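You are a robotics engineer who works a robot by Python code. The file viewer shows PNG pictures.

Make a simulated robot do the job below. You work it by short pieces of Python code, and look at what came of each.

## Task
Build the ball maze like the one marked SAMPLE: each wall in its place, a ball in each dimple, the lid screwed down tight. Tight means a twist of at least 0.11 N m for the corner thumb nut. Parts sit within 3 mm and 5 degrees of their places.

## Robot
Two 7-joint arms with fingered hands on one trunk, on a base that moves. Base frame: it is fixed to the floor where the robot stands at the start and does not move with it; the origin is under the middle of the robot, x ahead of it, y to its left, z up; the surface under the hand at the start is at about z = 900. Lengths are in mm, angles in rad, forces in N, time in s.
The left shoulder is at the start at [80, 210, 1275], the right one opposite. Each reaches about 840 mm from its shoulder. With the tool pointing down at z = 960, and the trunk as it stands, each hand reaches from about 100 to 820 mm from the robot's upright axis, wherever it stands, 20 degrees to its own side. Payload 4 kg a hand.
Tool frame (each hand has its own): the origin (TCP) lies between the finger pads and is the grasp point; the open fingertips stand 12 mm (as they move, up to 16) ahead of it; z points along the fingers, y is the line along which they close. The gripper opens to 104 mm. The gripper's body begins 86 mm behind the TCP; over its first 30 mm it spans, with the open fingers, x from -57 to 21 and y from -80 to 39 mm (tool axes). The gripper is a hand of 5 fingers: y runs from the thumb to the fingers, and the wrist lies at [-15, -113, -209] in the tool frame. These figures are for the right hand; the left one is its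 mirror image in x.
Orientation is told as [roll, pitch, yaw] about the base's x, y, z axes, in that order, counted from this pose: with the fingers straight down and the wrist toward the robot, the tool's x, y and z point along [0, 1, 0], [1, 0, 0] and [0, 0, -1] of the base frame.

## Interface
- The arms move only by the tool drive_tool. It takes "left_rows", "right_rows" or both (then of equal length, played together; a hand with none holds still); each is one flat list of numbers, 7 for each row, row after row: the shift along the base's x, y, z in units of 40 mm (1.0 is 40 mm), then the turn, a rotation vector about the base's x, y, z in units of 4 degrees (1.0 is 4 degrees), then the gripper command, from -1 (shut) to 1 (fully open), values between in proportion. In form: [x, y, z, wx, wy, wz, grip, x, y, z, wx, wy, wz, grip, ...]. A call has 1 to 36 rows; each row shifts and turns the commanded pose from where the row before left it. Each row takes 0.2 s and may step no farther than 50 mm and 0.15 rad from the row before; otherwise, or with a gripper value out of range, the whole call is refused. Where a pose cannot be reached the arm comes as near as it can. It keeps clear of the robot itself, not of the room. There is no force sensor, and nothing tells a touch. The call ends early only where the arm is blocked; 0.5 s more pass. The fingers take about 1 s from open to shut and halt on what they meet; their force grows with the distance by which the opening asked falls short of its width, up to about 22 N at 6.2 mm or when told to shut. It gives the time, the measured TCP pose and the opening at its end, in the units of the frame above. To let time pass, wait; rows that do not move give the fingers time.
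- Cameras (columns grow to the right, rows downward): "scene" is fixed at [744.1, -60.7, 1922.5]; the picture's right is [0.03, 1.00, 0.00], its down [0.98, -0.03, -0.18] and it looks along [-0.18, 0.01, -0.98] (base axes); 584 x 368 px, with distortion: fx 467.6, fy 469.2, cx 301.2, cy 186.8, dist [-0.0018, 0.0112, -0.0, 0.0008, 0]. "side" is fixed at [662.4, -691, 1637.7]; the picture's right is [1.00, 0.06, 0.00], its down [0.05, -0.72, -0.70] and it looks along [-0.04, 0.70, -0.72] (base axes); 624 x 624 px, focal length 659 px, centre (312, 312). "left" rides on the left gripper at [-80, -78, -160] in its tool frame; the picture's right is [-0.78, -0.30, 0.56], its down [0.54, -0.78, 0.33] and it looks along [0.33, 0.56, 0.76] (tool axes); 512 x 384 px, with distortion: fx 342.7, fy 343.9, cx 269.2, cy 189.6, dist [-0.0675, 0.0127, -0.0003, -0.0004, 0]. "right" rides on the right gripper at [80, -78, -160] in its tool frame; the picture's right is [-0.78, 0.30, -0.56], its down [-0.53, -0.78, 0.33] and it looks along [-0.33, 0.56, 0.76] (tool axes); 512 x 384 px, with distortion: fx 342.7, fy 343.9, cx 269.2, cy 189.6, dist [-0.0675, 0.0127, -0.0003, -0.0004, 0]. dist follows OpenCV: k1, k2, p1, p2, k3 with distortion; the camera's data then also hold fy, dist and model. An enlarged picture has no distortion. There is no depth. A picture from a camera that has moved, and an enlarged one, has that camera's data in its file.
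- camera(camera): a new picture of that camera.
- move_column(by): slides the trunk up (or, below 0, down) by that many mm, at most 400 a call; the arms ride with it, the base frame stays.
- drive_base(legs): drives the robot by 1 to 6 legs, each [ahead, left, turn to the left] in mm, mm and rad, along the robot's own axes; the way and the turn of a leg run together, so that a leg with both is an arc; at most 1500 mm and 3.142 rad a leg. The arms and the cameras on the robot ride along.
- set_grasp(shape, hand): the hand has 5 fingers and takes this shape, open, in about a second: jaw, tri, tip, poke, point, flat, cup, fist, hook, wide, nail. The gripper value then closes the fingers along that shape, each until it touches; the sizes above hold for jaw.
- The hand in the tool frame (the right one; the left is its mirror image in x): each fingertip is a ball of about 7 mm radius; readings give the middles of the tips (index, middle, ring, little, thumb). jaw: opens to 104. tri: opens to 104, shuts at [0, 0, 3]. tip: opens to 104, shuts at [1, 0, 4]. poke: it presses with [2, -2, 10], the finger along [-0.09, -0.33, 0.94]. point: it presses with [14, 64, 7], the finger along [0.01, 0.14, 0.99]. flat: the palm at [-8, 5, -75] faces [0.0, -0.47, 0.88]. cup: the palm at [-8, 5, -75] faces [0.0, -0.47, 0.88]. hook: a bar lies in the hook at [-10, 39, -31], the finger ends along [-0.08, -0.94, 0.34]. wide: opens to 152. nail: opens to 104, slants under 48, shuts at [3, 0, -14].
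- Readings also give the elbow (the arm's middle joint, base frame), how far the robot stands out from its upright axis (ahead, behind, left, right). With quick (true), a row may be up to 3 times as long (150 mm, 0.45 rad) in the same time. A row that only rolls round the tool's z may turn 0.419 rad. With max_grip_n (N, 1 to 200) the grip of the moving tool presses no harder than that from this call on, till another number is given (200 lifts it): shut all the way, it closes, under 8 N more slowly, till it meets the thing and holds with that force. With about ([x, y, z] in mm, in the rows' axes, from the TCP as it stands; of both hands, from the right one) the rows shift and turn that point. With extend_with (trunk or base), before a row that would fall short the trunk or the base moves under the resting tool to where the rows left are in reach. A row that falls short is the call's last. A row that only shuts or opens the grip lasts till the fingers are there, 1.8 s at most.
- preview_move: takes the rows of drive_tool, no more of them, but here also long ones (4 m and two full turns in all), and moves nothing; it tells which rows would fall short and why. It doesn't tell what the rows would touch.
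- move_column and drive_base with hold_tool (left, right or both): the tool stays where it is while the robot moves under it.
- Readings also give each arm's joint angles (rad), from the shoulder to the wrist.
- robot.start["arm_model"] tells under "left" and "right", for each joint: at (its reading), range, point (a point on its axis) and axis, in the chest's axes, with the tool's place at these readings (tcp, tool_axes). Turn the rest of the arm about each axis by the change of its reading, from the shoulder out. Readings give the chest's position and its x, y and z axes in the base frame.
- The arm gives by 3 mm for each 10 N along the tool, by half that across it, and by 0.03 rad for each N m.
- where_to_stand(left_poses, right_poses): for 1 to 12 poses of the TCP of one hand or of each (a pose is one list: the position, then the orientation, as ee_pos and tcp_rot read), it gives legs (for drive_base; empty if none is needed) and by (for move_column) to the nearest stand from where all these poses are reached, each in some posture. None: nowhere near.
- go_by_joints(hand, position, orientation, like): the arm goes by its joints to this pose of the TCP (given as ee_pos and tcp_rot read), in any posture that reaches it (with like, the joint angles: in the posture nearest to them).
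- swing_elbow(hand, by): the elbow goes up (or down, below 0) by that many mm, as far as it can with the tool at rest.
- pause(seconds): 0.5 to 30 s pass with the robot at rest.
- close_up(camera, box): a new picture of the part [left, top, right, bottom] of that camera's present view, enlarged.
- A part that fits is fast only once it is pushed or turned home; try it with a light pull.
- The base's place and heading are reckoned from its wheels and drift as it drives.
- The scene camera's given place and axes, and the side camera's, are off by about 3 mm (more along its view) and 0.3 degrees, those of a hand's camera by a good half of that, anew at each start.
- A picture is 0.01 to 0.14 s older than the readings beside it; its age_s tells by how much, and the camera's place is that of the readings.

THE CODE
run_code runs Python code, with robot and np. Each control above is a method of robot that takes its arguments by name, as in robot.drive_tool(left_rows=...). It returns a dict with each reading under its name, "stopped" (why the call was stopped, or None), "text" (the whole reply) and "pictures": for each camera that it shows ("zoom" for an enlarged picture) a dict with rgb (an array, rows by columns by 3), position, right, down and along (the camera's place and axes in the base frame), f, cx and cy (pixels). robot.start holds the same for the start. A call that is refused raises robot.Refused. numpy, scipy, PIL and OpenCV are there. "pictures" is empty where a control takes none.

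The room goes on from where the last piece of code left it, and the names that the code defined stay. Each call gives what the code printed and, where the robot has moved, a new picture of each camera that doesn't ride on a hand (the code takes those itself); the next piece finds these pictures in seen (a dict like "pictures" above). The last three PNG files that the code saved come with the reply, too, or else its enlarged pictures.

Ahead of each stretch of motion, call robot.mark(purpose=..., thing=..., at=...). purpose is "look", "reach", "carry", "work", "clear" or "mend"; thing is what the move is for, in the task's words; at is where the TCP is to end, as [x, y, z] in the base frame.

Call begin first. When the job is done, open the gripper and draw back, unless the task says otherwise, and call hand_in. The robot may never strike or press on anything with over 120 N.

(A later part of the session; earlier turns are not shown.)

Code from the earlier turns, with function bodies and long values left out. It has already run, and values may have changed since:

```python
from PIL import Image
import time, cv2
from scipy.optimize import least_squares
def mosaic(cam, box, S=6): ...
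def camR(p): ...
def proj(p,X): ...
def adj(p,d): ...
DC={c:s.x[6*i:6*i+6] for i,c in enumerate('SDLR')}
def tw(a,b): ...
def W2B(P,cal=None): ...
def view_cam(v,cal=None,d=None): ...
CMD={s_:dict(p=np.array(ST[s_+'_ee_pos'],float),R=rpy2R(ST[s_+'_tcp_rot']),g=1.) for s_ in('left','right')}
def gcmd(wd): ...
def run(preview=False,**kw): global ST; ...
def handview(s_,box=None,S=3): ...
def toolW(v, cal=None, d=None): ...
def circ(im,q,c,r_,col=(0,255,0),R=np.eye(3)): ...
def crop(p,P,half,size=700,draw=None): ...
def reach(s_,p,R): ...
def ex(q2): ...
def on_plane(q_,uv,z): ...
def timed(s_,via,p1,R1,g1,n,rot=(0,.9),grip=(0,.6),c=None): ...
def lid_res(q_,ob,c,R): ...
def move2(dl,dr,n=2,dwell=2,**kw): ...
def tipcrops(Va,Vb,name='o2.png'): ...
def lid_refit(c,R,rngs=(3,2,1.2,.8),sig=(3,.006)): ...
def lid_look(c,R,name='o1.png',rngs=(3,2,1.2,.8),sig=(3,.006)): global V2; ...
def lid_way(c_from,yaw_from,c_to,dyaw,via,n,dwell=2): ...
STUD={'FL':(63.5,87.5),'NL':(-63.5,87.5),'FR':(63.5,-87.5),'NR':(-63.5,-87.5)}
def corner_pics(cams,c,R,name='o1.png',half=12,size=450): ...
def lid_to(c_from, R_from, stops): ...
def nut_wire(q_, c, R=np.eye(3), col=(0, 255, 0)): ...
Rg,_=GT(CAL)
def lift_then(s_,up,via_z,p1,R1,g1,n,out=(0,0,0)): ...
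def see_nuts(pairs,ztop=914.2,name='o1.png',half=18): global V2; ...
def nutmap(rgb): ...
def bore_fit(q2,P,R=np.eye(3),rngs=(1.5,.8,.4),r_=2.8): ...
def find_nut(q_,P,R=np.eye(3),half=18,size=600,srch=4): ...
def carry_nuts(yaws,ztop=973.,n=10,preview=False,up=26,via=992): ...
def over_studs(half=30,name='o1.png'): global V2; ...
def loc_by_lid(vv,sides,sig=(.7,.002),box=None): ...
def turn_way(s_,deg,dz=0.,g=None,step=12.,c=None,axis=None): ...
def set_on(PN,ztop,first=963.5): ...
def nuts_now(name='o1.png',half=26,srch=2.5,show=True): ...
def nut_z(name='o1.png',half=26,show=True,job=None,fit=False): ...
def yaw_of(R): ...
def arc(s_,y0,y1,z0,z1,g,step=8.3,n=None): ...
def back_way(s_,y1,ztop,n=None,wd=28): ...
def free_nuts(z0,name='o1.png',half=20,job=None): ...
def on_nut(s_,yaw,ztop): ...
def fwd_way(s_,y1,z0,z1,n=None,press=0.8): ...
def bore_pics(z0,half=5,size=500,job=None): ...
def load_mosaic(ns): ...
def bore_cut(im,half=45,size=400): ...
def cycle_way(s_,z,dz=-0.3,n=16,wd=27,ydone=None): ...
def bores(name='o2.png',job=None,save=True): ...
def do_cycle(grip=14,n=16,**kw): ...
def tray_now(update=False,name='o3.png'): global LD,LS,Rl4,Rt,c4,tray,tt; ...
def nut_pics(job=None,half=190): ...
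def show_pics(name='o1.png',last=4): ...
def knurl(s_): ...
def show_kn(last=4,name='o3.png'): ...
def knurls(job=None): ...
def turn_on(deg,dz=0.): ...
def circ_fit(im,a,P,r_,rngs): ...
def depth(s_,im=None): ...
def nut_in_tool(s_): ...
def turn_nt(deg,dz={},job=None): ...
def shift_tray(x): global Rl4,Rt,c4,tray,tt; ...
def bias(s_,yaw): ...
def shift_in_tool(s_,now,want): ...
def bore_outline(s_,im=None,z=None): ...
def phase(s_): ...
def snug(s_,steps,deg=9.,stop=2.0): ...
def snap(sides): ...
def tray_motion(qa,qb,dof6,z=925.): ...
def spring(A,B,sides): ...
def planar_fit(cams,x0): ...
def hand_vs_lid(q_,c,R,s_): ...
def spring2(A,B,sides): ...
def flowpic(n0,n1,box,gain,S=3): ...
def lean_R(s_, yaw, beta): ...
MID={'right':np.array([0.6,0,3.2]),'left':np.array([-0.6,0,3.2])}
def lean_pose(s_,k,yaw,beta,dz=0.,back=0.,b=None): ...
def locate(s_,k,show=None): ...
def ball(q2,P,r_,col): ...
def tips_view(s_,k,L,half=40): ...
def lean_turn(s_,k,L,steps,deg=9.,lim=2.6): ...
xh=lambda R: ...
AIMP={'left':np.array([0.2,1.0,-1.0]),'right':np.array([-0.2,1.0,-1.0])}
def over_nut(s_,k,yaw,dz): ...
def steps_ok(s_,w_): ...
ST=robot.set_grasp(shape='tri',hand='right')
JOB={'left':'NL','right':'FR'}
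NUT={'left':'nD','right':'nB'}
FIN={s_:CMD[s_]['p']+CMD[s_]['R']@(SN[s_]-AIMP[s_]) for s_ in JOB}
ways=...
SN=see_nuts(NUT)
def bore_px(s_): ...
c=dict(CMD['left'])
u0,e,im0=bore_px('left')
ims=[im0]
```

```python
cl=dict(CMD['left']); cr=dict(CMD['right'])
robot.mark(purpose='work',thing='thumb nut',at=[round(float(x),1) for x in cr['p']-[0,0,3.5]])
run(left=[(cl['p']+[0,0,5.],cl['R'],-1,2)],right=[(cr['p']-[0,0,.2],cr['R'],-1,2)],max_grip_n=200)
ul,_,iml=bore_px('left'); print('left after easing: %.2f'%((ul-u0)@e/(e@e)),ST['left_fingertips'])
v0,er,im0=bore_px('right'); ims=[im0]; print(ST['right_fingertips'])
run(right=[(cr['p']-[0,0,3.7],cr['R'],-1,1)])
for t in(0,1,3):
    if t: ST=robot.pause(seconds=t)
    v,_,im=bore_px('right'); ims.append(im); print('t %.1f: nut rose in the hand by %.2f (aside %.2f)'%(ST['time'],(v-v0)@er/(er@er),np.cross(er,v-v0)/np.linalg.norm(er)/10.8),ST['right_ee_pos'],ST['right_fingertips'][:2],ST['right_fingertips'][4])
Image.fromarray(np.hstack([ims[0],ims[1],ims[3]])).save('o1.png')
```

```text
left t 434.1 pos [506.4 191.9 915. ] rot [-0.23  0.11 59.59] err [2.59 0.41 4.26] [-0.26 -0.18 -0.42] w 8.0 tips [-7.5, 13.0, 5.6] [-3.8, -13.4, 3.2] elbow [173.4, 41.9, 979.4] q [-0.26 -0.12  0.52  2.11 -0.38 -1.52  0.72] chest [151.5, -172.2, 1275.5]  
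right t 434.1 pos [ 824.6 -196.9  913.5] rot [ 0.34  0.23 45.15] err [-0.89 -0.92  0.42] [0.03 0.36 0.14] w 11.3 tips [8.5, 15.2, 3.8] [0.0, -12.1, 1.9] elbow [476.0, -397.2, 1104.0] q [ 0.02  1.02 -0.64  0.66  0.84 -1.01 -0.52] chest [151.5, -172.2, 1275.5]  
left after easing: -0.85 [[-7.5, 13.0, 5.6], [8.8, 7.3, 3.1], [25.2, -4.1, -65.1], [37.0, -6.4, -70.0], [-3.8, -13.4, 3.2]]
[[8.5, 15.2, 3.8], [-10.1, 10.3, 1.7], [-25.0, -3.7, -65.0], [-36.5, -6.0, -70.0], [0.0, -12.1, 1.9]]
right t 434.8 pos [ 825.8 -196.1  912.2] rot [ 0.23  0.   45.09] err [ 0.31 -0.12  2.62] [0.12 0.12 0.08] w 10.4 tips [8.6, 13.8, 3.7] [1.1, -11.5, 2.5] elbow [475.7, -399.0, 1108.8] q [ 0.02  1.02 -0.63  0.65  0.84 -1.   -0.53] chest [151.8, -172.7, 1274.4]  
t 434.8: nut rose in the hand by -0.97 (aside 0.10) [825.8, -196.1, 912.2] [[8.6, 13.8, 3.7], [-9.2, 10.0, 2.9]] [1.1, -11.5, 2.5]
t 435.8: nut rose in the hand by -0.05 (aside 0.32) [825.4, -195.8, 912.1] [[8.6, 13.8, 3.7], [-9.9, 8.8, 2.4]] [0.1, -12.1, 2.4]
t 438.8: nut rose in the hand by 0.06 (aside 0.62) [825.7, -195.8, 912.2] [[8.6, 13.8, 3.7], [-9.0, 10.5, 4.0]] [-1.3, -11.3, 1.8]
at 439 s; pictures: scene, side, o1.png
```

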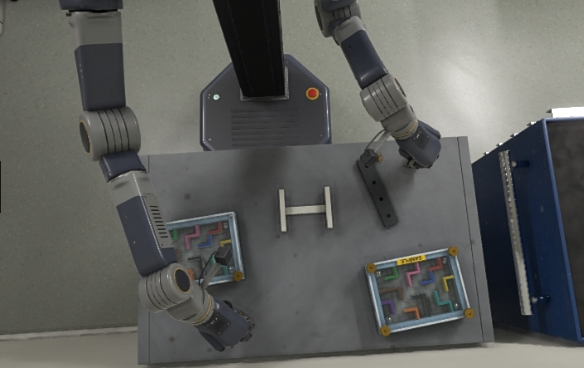

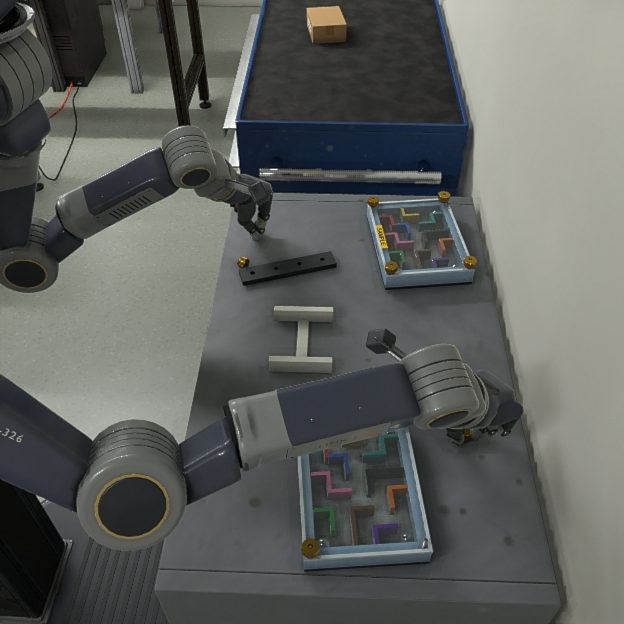

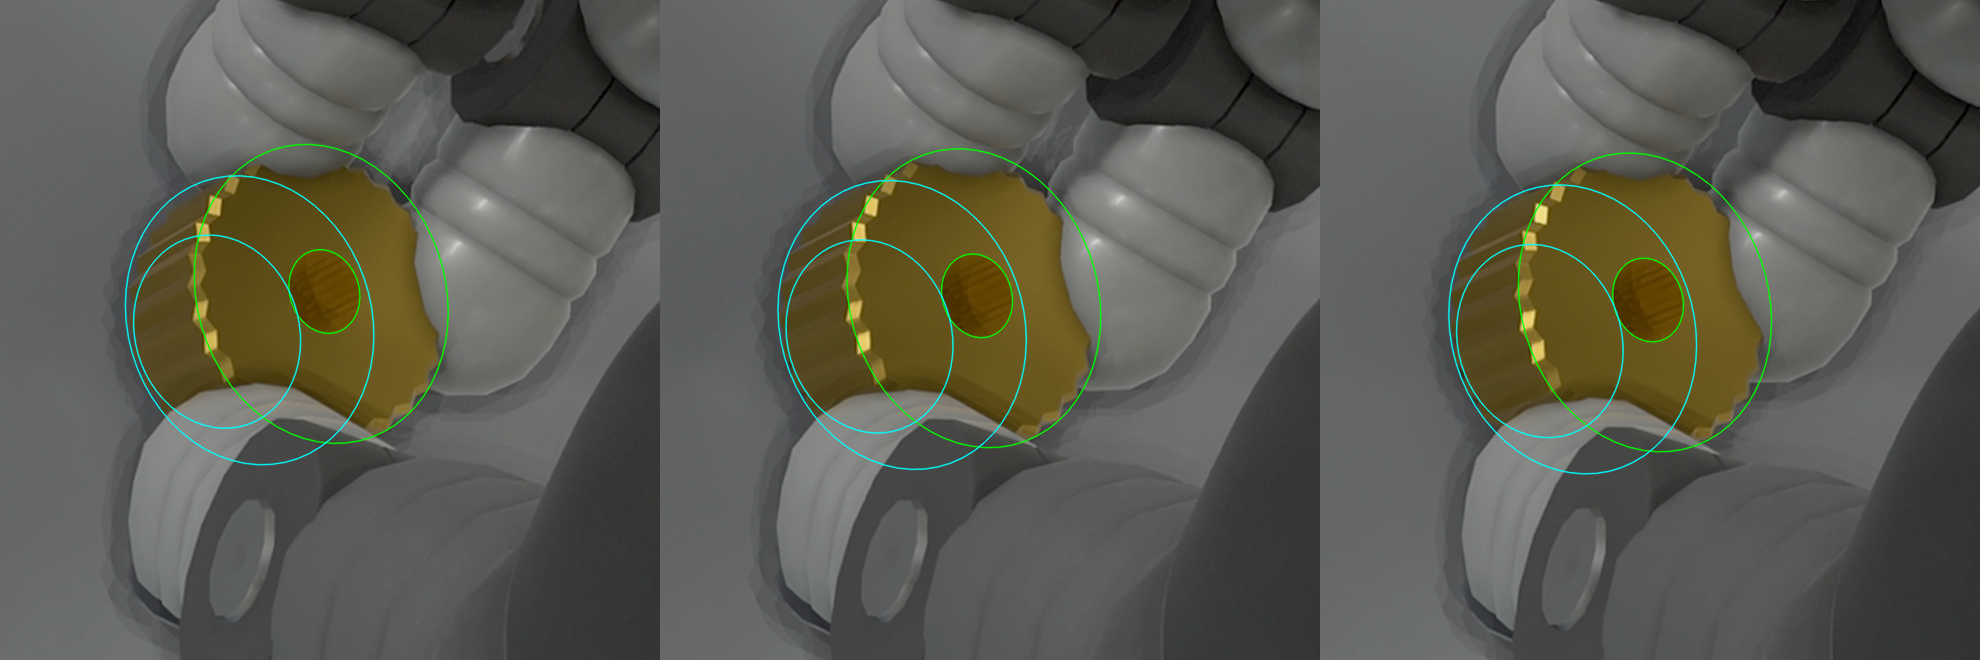

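```python
qd=adj(mosaic('side',[215,205,355,305]),DC['D']); qs=adj(mosaic('scene',[345,135,440,240]),DC['S'])
vv=handview('left',[0,0,512,384],3)
f=lambda q,h:cv2.resize((255*(q['rgb']/255.)**.75).astype(np.uint8),(int(h*q['rgb'].shape[1]/q['rgb'].shape[0]),h))
Image.fromarray(np.hstack([f(qd,640),f(qs,640)])).save('o1.png'); Image.fromarray(f(vv['p'],900)).save('o2.png'); print(ST['left_fingertips'],ST['left_ee_pos'],qd['rgb'].shape,qs['rgb'].shape)
```

```text
[[-5.0, -7.1, -0.1], [7.3, 6.4, 3.8], [25.2, -4.1, -65.1], [37.0, -6.4, -70.0], [6.2, 2.5, -1.6]] [504.4, 191.5, 913.1] (624, 840, 3) (636, 584, 3)
at 439 s; pictures: o1.png, o2.png
```

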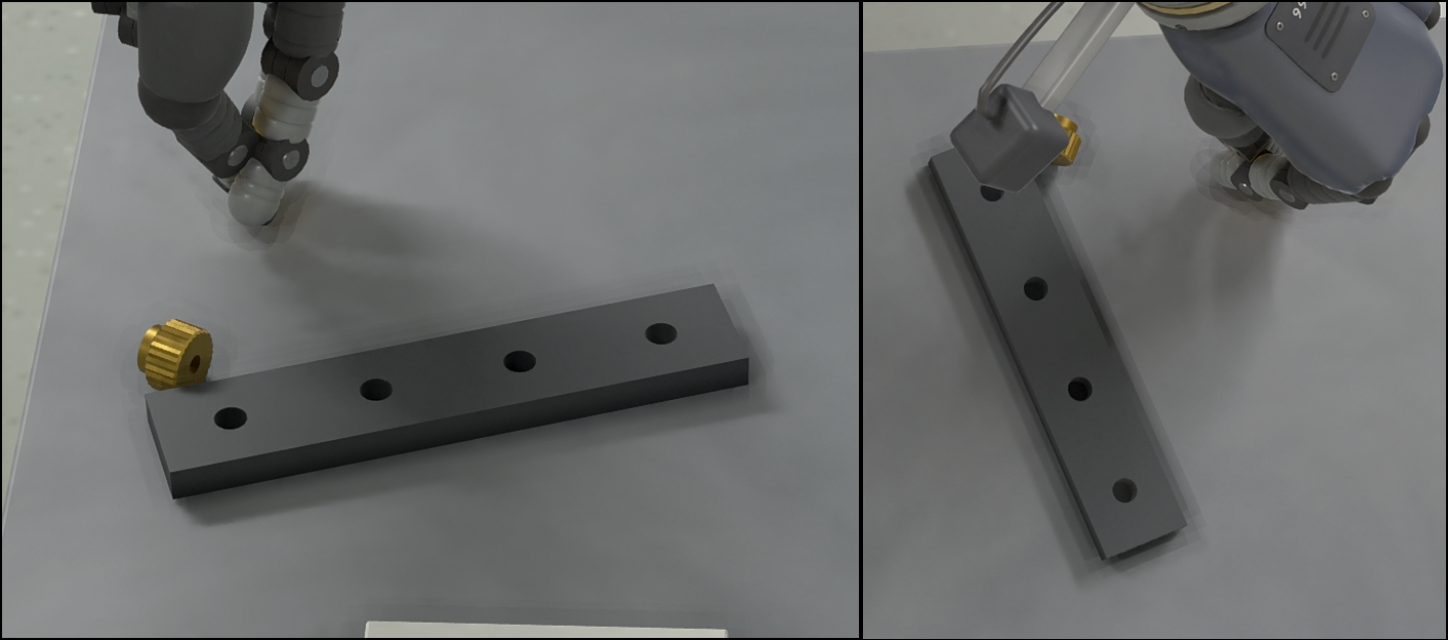

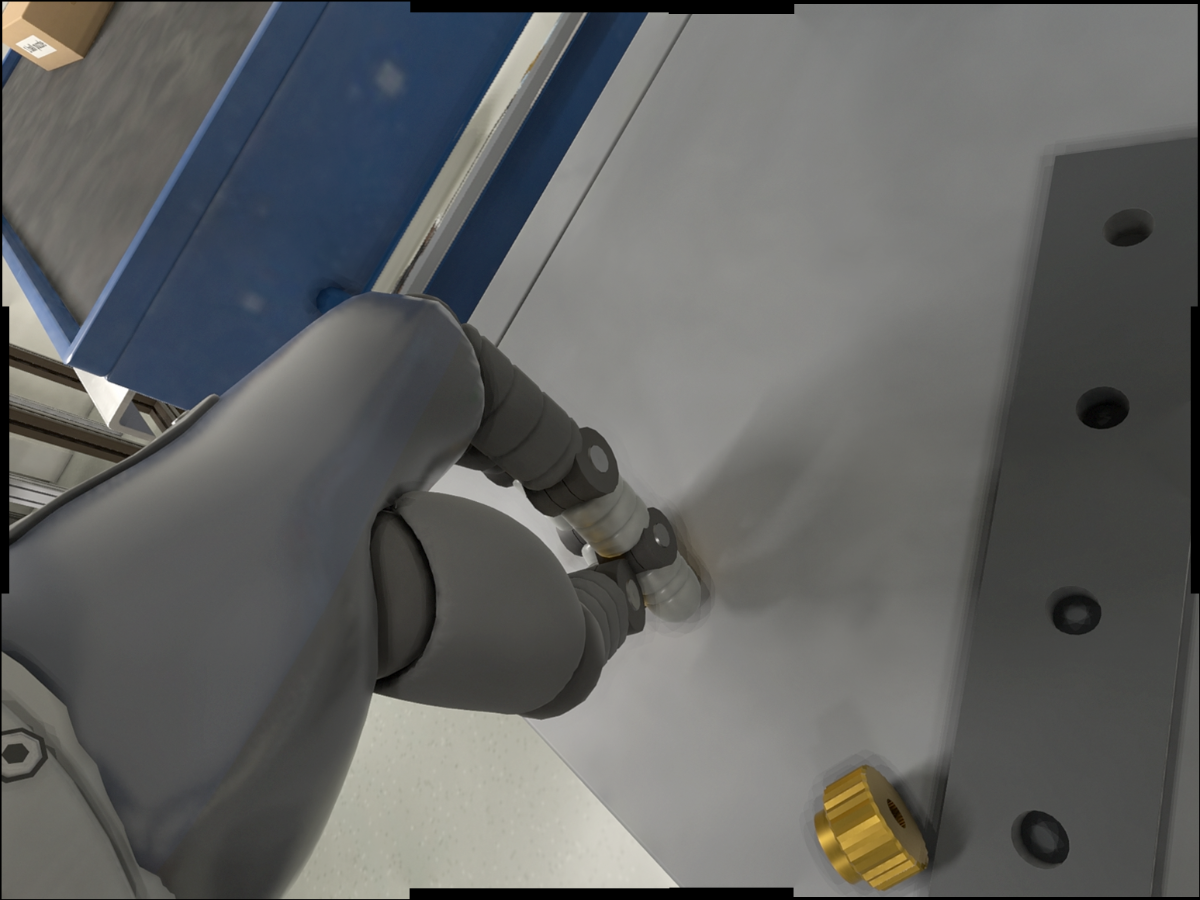

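```python
cl=CMD['left']; cr=CMD['right']
robot.mark(purpose='mend',thing='thumb nut',at=[round(float(x),1) for x in cl['p']+[0,0,45]])
run(left=[(cl['p']+[0,0,15],cl['R'],gcmd(20),1),(cl['p']+[0,0,45],cl['R'],gcmd(60),2)],right=[(cr['p']+[0,0,1.5],cr['R'],-1,1),(cr['p']+[0,0,2.5],cr['R'],-1,2)],max_grip_n=9)
ST=robot.set_grasp(shape='tip',hand='left'); CMD['left']['g']=1.
print(ST['left_fingertips'],ST['right_fingertips']); v,_,imr=bore_px('right')
qd=adj(mosaic('side',[215,225,355,305]),DC['D']); qs=adj(mosaic('scene',[345,135,440,240]),DC['S']); VL=handview('left',[280,180,512,384],4); ql=view_cam(VL,d=VL['d'])
P0=np.array([490,127,910.]); ims=[]; QN=[crop(q_,P0,25,660) for q_ in(qd,qs,ql)]
Image.fromarray(np.vstack([np.hstack([(255*(q_['rgb']/255.)**.7).astype(np.uint8) for q_ in QN[:2]]),np.hstack([(255*(QN[2]['rgb']/255.)**.7).astype(np.uint8),imr])])).save('o1.png')
```

```text
left t 439.9 pos [505.4 191.1 956.6] rot [-0.06 -0.06 59.76] err [ 1.59 -0.39  0.86] [-0.03 -0.12 -0.25] w 46.9 tips [-8.5, 34.2, 4.6] [-0.2, -35.4, 3.2] elbow [209.0, 30.9, 976.4] q [-0.24  0.    0.55  2.19 -0.42 -1.67  0.58] chest [152.2, -172.8, 1275.8]  
right t 439.9 pos [ 824.3 -194.7  913.7] rot [ 0.11  0.17 45.21] err [-1.19  1.28  1.62] [-0.09  0.16  0.2 ] w 9.8 tips [9.4, 13.0, 4.2] [-2.8, -13.0, 2.6] elbow [476.1, -400.2, 1103.3] q [ 0.02  1.02 -0.64  0.66  0.84 -1.   -0.52] chest [152.2, -172.8, 1275.8]  
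[[-0.7, 55.0, 3.6], [9.0, -4.0, -45.5], [25.4, -7.4, -55.0], [36.1, -8.2, -62.0], [0.6, -58.8, 0.4]] [[9.4, 13.0, 4.2], [-8.9, 12.3, 3.2], [-25.0, -3.7, -65.0], [-36.5, -6.0, -70.0], [-1.1, -12.9, 3.3]]
at 441 s; pictures: scene, side, o1.png
```

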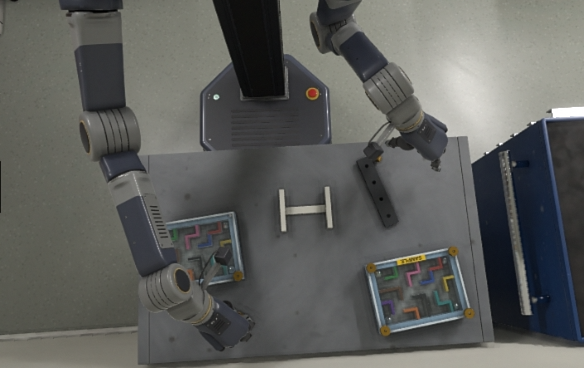

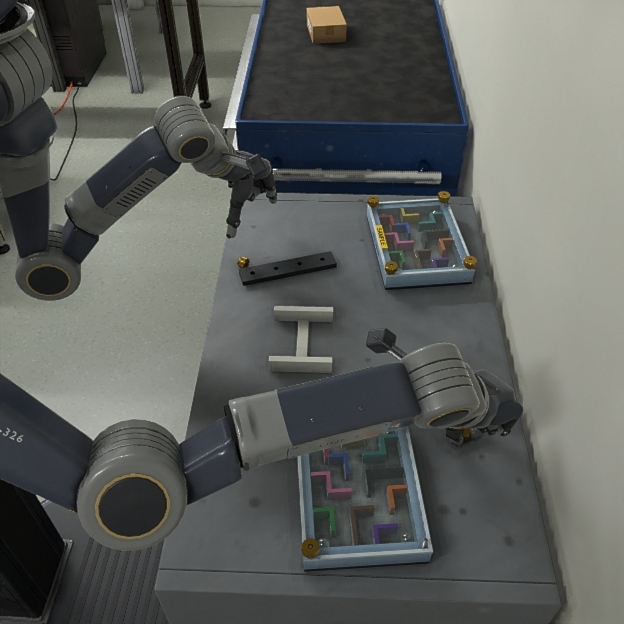

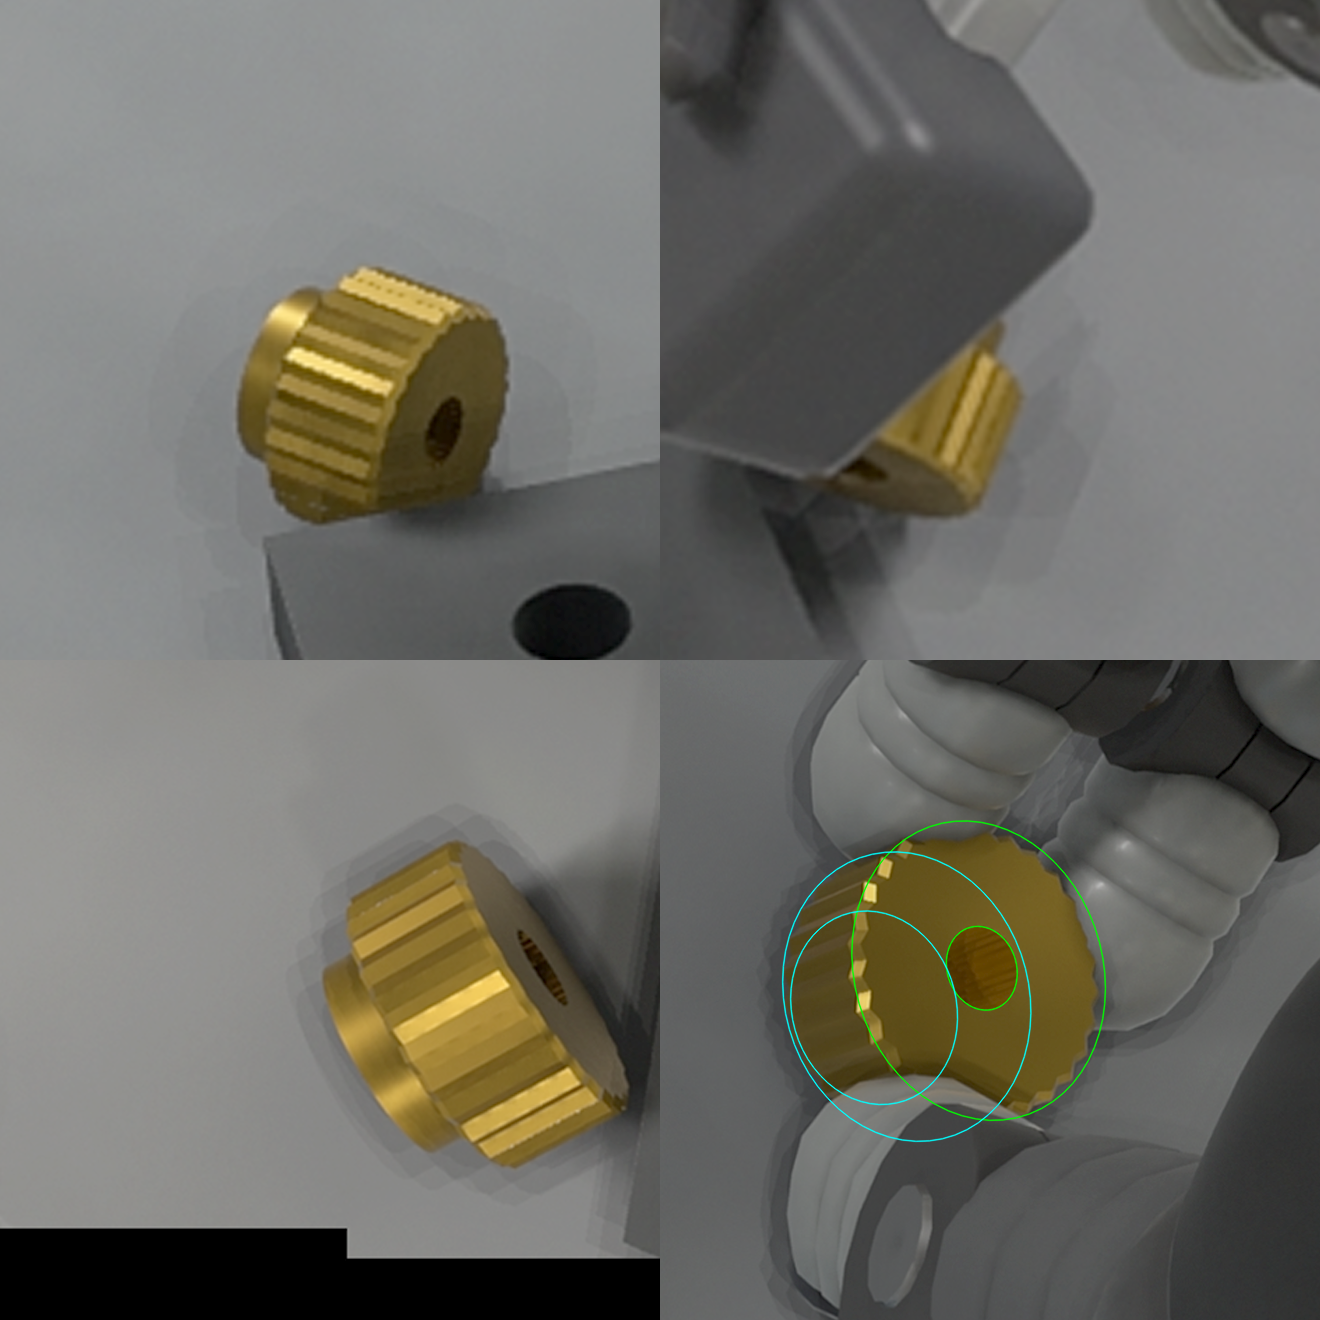

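```python
def axisR(a):
    a=np.array(a,float)/np.linalg.norm(a); x=np.cross([0,1,0] if abs(a[1])<.9 else [1,0,0],a); x/=np.linalg.norm(x); return np.c_[x,np.cross(a,x),a]
AN=np.linspace(0,2*np.pi,48,endpoint=False); RING=np.c_[np.cos(AN),np.sin(AN),0*AN]
def nut_hulls(q_,P,a):
    R=axisR(a); H=[]
    for rings in([(9.3,0),(9.85,-.6),(9.85,-8.8),(9.3,-9.3)],[(6.8,-9.3),(6.8,-14)]):
        U=np.vstack([proj(q_,P+(RING*r_+[0,0,z])@R.T) for r_,z in rings]); H.append(U[cv2.convexHull(U.astype(np.float32),returnPoints=False)[:,0]])
    return H
def sdist(H,pts):
    E=np.roll(H,-1,0)-H; N=np.c_[E[:,1],-E[:,0]]; N/=np.linalg.norm(N,axis=1)[:,None]+1e-12; N*=np.sign(((H-H.mean(0))*N).sum(1))[:,None]; return ((pts[:,None]-H[None])*N[None]).sum(2).max(1)
def nut_contour(q_):
    f=cv2.GaussianBlur(q_['rgb'].astype(np.float32),(0,0),1.2); m=(((f[...,0]+3)/(f[...,2]+3)>1.42)&(f[...,0]>14)).astype(np.uint8); m=cv2.morphologyEx(m,cv2.MORPH_CLOSE,np.ones((7,7)))
    c=max(cv2.findContours(m,cv2.RETR_EXTERNAL,cv2.CHAIN_APPROX_NONE)[0],key=cv2.contourArea)[::5,0].astype(float); return c
def nut_fit(cams,P,a,bore=(),level=None,sig=None):
    C=[nut_contour(q_) for q_ in cams]; R0=axisR(a); P=np.array(P,float)
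    def ps(x): b=R0@np.r_[x[3:],1]; return P+x[:3],b/np.linalg.norm(b)
    def res(x,sc):
        p,b=ps(x); r=[]
        for q_,c in zip(cams,C):
            H=nut_hulls(q_,p,b); ppm=q_['f']/((p-q_['position'])@camR(q_)[2]); d=np.minimum(sdist(H[0],c),sdist(H[1],c))/ppm/sc; r.append(np.where(d>0,d,np.sign(d)*np.sqrt(np.log1p(d*d)))*.3)
        for i,u in bore: q_=cams[i]; r.append((proj(q_,p)[0]-u)/(q_['f']/((p-q_['position'])@camR(q_)[2]))/.12)
        if level is not None: r.append([(p[2]-level)/.3,b[2]/.02])
        if sig is not None: r.append(x[:3]/sig)
        return np.concatenate(r)
    x=np.zeros(5)
    for sc in(1.,.4,.2): x=least_squares(res,x,args=(sc,),x_scale=[1,1,1,.1,.1],diff_step=None).x
    return ps(x)
def nut_show(cams,P,a,name='o1.png'):
    ims=[]
    for q_ in cams:
        q2=dict(q_,rgb=(255*(q_['rgb']/255.)**.7).astype(np.uint8))
        for H in nut_hulls(q2,P,a): cv2.polylines(q2['rgb'],[np.round(H).astype(np.int32)],True,(0,255,255),1,cv2.LINE_AA)
        circ(q2['rgb'],q2,P,2.8,(0,255,0),axisR(a)); ims.append(q2['rgb'])
    Image.fromarray(np.hstack(ims)).save(name); return ims
Pb=on_plane(QN[2],[542,308],910.1); print(Pb,on_plane(QN[0],[444,429],910.1))
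PD,aD=nut_fit([QN[0],QN[2]],Pb,[.85,-.5,0],bore=[(0,[444,429]),(1,[542,308])],level=910.1); print(PD.round(2),aD.round(3),np.degrees(np.arctan2(aD[1],aD[0])))
nut_show(QN,PD,aD)
hc=on_plane(QN[0],[265,540],910.3); he=on_plane(QN[0],[660,462],910.3); hs=on_plane(QN[0],[283,660],910.3); print('holder corner',hc.round(1),'edge dir',np.degrees(np.arctan2(*(he-hc)[1::-1])).round(1),np.degrees(np.arctan2(*(hs-hc)[1::-1])).round(1))
M_=PD-4.65*aD; b_=np.array([-aD[1],aD[0],0]); print('knurl middle',M_.round(1),'corner in nut frame (along axis, across)',((hc-M_)@aD).round(1),((hc-M_)@b_).round(1))
```

```text
[501.22 115.92 910.1 ] [500.14 116.27 910.1 ]
[500.64 115.98 910.38] [ 0.91 -0.42  0.05] -24.940449029706755
holder corner [488.5 102.9 910.3] edge dir 20.3 -76.2
knurl middle [496.4 117.9 910.2] corner in nut frame (along axis, across) -0.8 -17.0
at 441 s; pictures: o1.png
```

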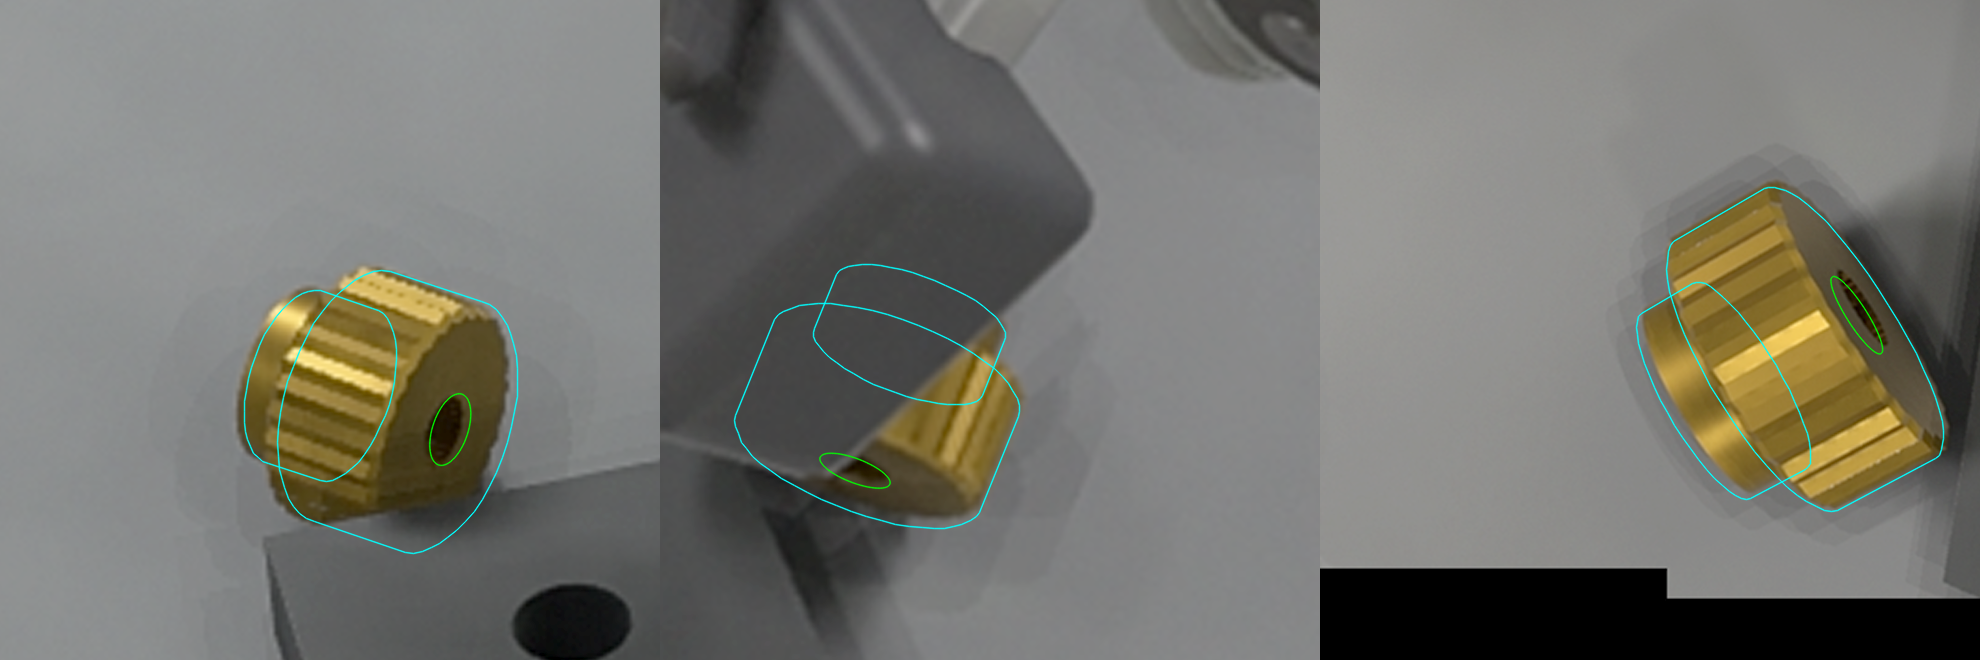

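```python
MD=np.array([495.9,118.1,910.2]); aD=np.array([np.cos(np.radians(-25)),np.sin(np.radians(-25)),0]); bD=np.array([-aD[1],aD[0],0])
def pinch_pose(s_,Pm,yaw,beta,b=np.zeros(3)):
    R=Rg.T@lean_R(s_,yaw,beta); return W2B(Pm)-R@MID[s_]-b,R
bL=np.array([1.8,0,1.0])
pA,RA=pinch_pose('left',MD+4*bD+[0,0,24],65,-40,bL); print(RA.round(2),RA@[15,-113,-209],pA+RA@[-80,-78,-160])
wl=timed('left',[CMD['left']['p']+[0,-20,8],pA+[0,0,20]],pA,RA,gcmd(30),8,rot=(0,1),grip=(0,.6))+[(pA,RA,gcmd(30),1)]
steps_ok('left',wl); run(left=wl,preview=True)
print(reach('left',*pinch_pose('left',MD+24*bD,65,-40)),reach('left',*pinch_pose('left',np.r_[tw(*STUD['NL']),950],45,50)),reach('left',*pinch_pose('left',np.r_[tw(*STUD['NL']),950],20,50)))
```

```text
[[-0.69  0.42 -0.58]
 [ 0.32  0.91  0.27]
 [ 0.64  0.   -0.77]] [  63.73 -154.46  169.57] [ 611.06  -19.15 1008.38]
left 9 rows, longest 12.6 mm, 0.111 rad
9 rows: every row is in reach
left fingertips at the last pose, as now bent (base frame): [[517.0, 171.0, 936.0], [516.0, 108.0, 981.0], [509.0, 108.0, 997.0], [505.0, 109.0, 1010.0], [471.0, 67.0, 938.0]]
every row is in reach every row is in reach every row is in reach
at 441 s; pictures: scene, side
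```

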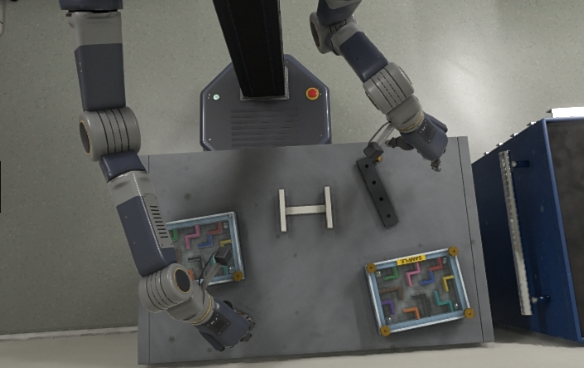

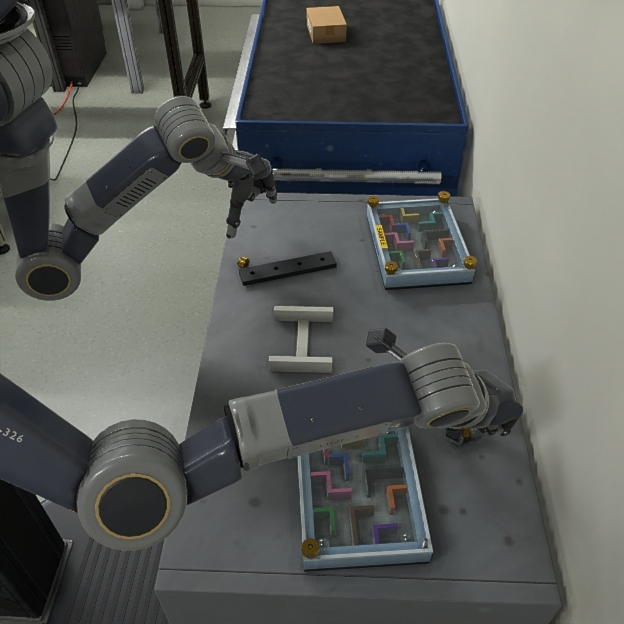

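```python
robot.mark(purpose='mend',thing='thumb nut',at=[round(float(x),1) for x in pinch_pose('left',MD+24*bD,65,-40,bL)[0]])
run(left=wl)
def lying(P,a,name='o1.png',half=30,level=910.1):
    VL=handview('left',[190,170,390,340],5); ql=crop(view_cam(VL,d=VL['d']),P-5*a,half,760); Rv,tv=toolW(VL)
    P2,a2=nut_fit([ql],P,a,level=level); M=P2-4.65*a2; off=M-(tv+Rv@MID['left']); yh=Rv[:,1]; xh=np.cross([0,0,1],yh)*-1
    print('nut middle',M.round(1),'axis %.1f deg'%np.degrees(np.arctan2(a2[1],a2[0])),'| from pinch middle: across %.2f along %.2f up %.2f'%(off@yh,off@xh,off[2]),'hand yaw %.1f'%yaw_of(Rv))
    im=nut_show([ql],P2,a2,name)[0]; T=np.array(ST['left_fingertips'])[[0,4]]; out=[im]
    for cam,box,key in(('side',[215,215,320,300],'D'),('scene',[345,135,420,200],'S')):
        q2=crop(adj(mosaic(cam,box),DC[key]),M+[0,0,6],38,760); q2['rgb']=(255*(q2['rgb']/255.)**.7).astype(np.uint8)
        for t in T: ball(q2,tv+Rv@t,6.8,(0,255,0))
        for H in nut_hulls(q2,P2,a2): cv2.polylines(q2['rgb'],[np.round(H).astype(np.int32)],True,(0,255,255),1,cv2.LINE_AA)
        out.append(q2['rgb'])
    Image.fromarray(np.hstack(out)).resize((1900,633)).save(name); return P2,a2,off
PD,aD2,off=lying(MD+4.65*aD,aD); print(ST['left_fingertips'])
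```

```text
left t 444.0 pos [496.7 120.6 939.3] rot [40.16  0.17 64.69] err [ 1.5  -0.35  1.87] [-0.13  0.18 -0.32] w 31.1 tips [0.5, 22.0, 3.8] [0.0, -23.1, 3.3] elbow [282.7, -32.3, 985.0] q [-0.76  0.34  0.69  1.66 -1.22 -2.01  0.5 ] chest [152.6, -173.2, 1275.4]  
nut middle [497.8 117.6 909.9] axis -26.3 deg | from pinch middle: across -3.75 along 1.62 up -24.78 hand yaw 64.7
[[0.5, 22.0, 3.8], [9.4, -3.9, -47.2], [25.4, -7.4, -55.0], [36.1, -8.2, -62.0], [0.0, -23.1, 3.3]]
at 444 s; pictures: scene, side, o1.png
```

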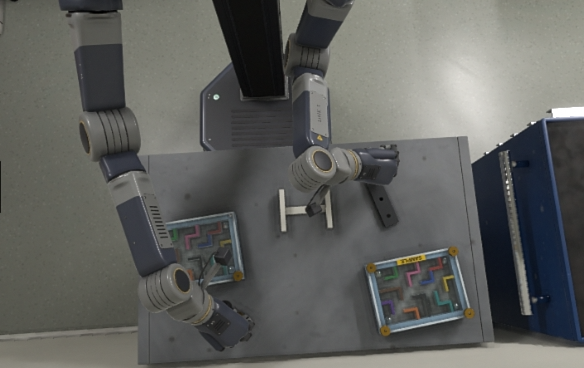

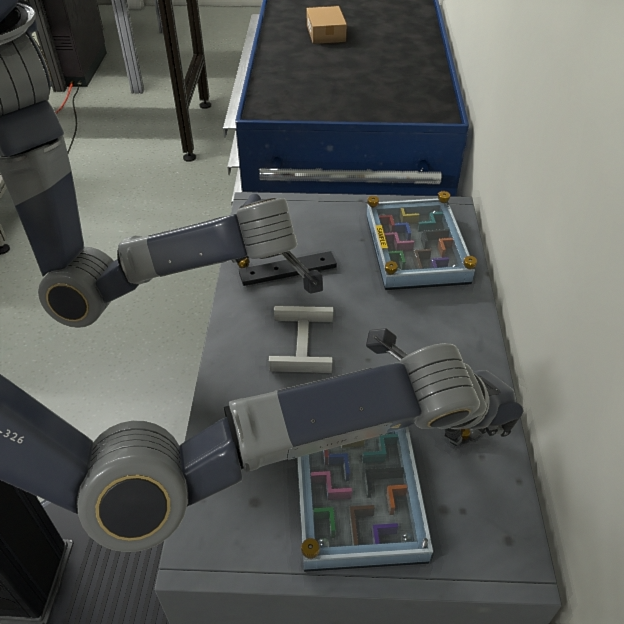

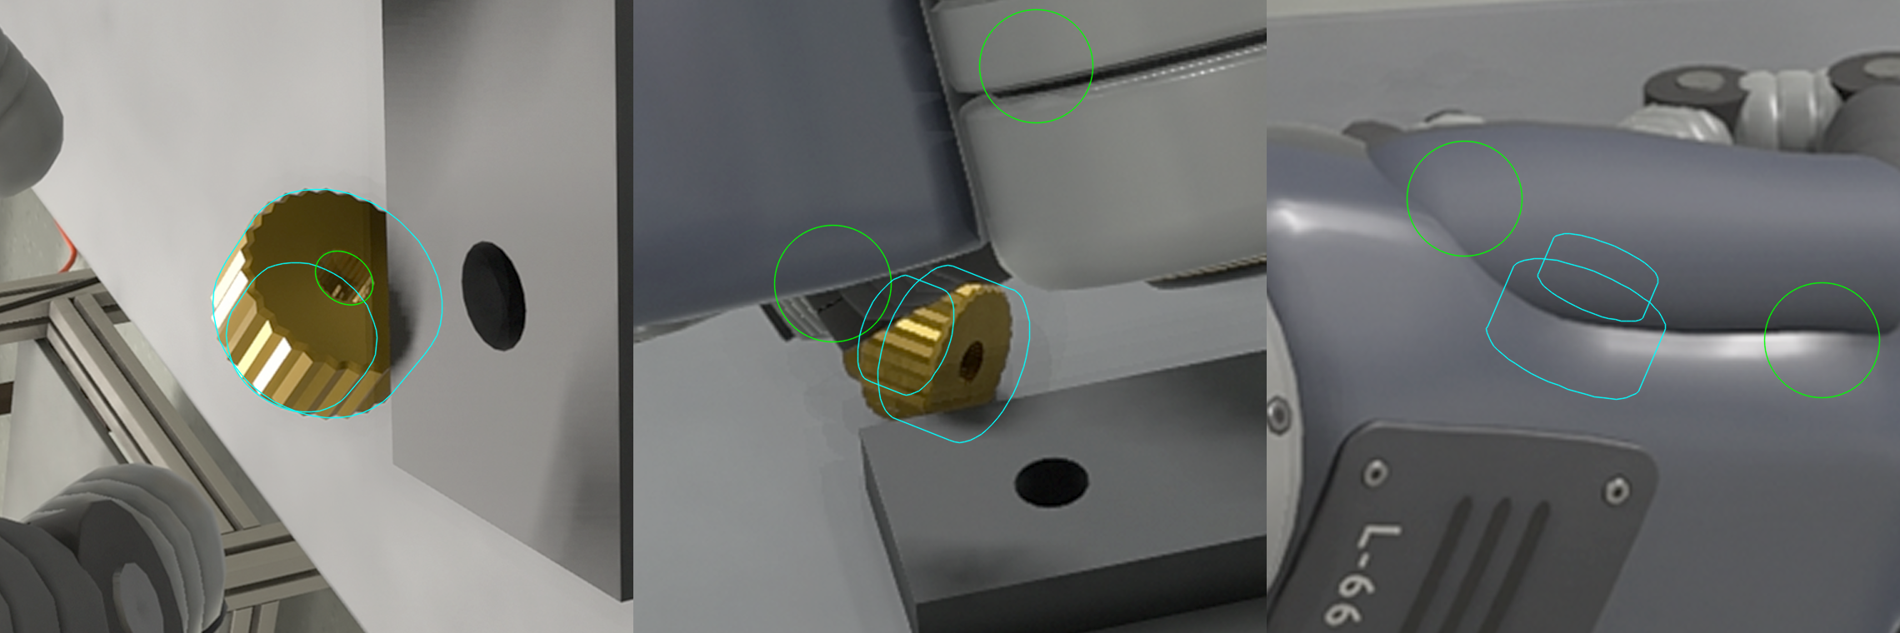

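```python
import inspect
P2,a2,off=lying(MD+4.65*aD,aD)
Image.fromarray(robot.camera(camera='scene')['pictures']['scene']['rgb']).resize((1168,736)).save('o2.png')
Image.fromarray(robot.camera(camera='side')['pictures']['side']['rgb']).resize((936,936)).save('o3.png')
```

```text
nut middle [497.8 117.5 909.9] axis -26.3 deg | from pinch middle: across -3.75 along 1.63 up -24.78 hand yaw 64.7
at 444 s; pictures: o1.png, o2.png, o3.png
```

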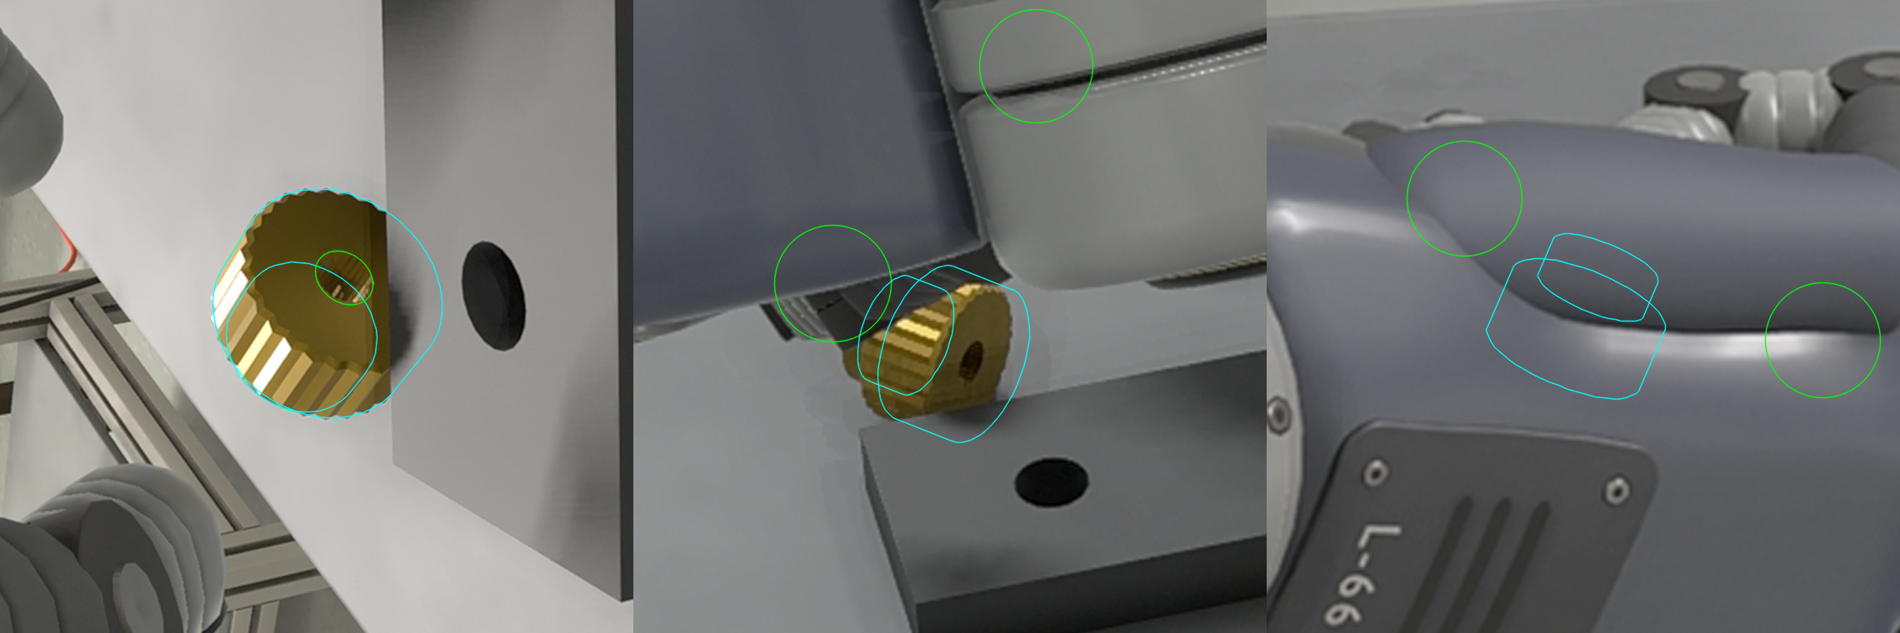

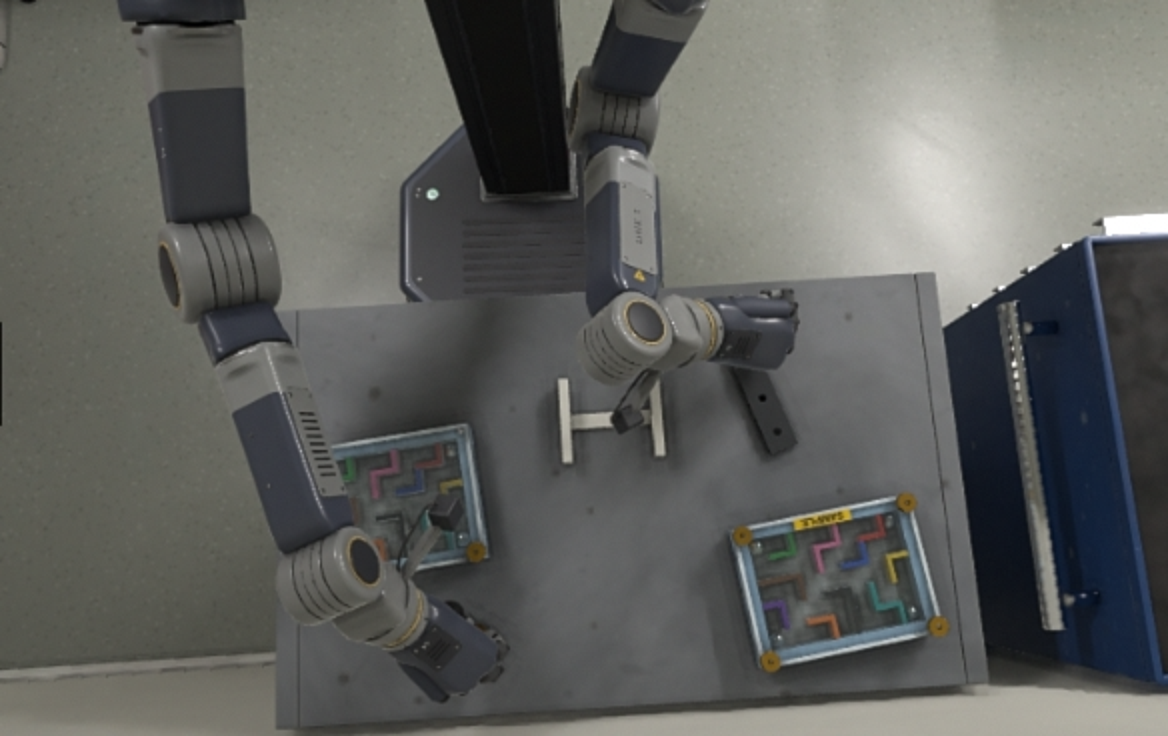

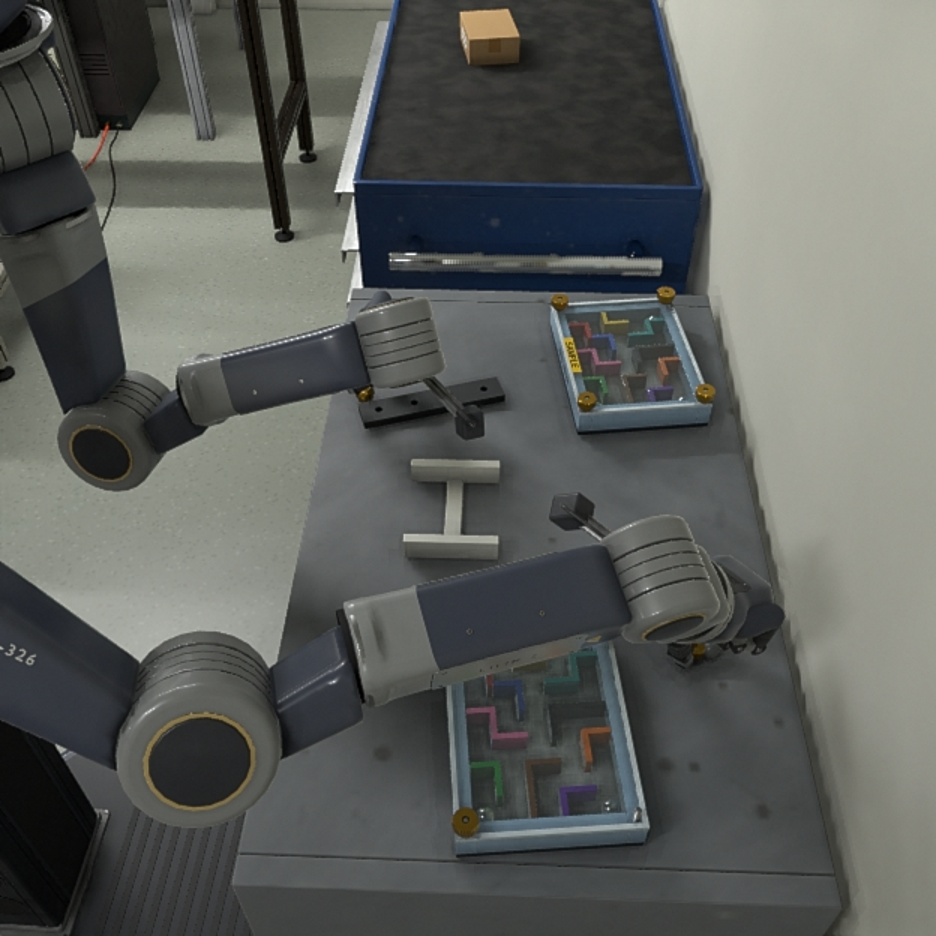

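```python
c=CMD['left']; p0=c['p']; R=c['R']; g=c['g']
dn=Rg.T@(np.array([0,0,-15.5])+0.5*aD); sw=Rg.T@(28*bD)
robot.mark(purpose='mend',thing='thumb nut',at=(p0+dn+sw).round(1).tolist())
run(left=[(p0+dn*.7,R,g,2),(p0+dn,R,g,1),(p0+dn+sw*.9,R,g,6),(p0+dn+sw,R,g,2)])
P2,a2,off=lying(MD+4.65*aD+24*bD,aD)
```

```text
left t 446.6 pos [510.  144.4 923.6] rot [40.16  0.17 64.69] err [ 2.52 -1.73  1.65] [-0.13  0.18 -0.32] w 28.4 tips [0.5, 22.0, 3.8] [1.0, -23.9, 4.6] elbow [291.1, -44.8, 990.7] q [-0.79  0.39  0.85  1.6  -1.26 -1.87  0.48] chest [152.3, -172.6, 1275.1]  
nut middle [506.6 131.9 909.9] axis -20.9 deg | from pinch middle: across -14.66 along 2.01 up -8.93 hand yaw 64.7
at 447 s; pictures: scene, side, o1.png
```

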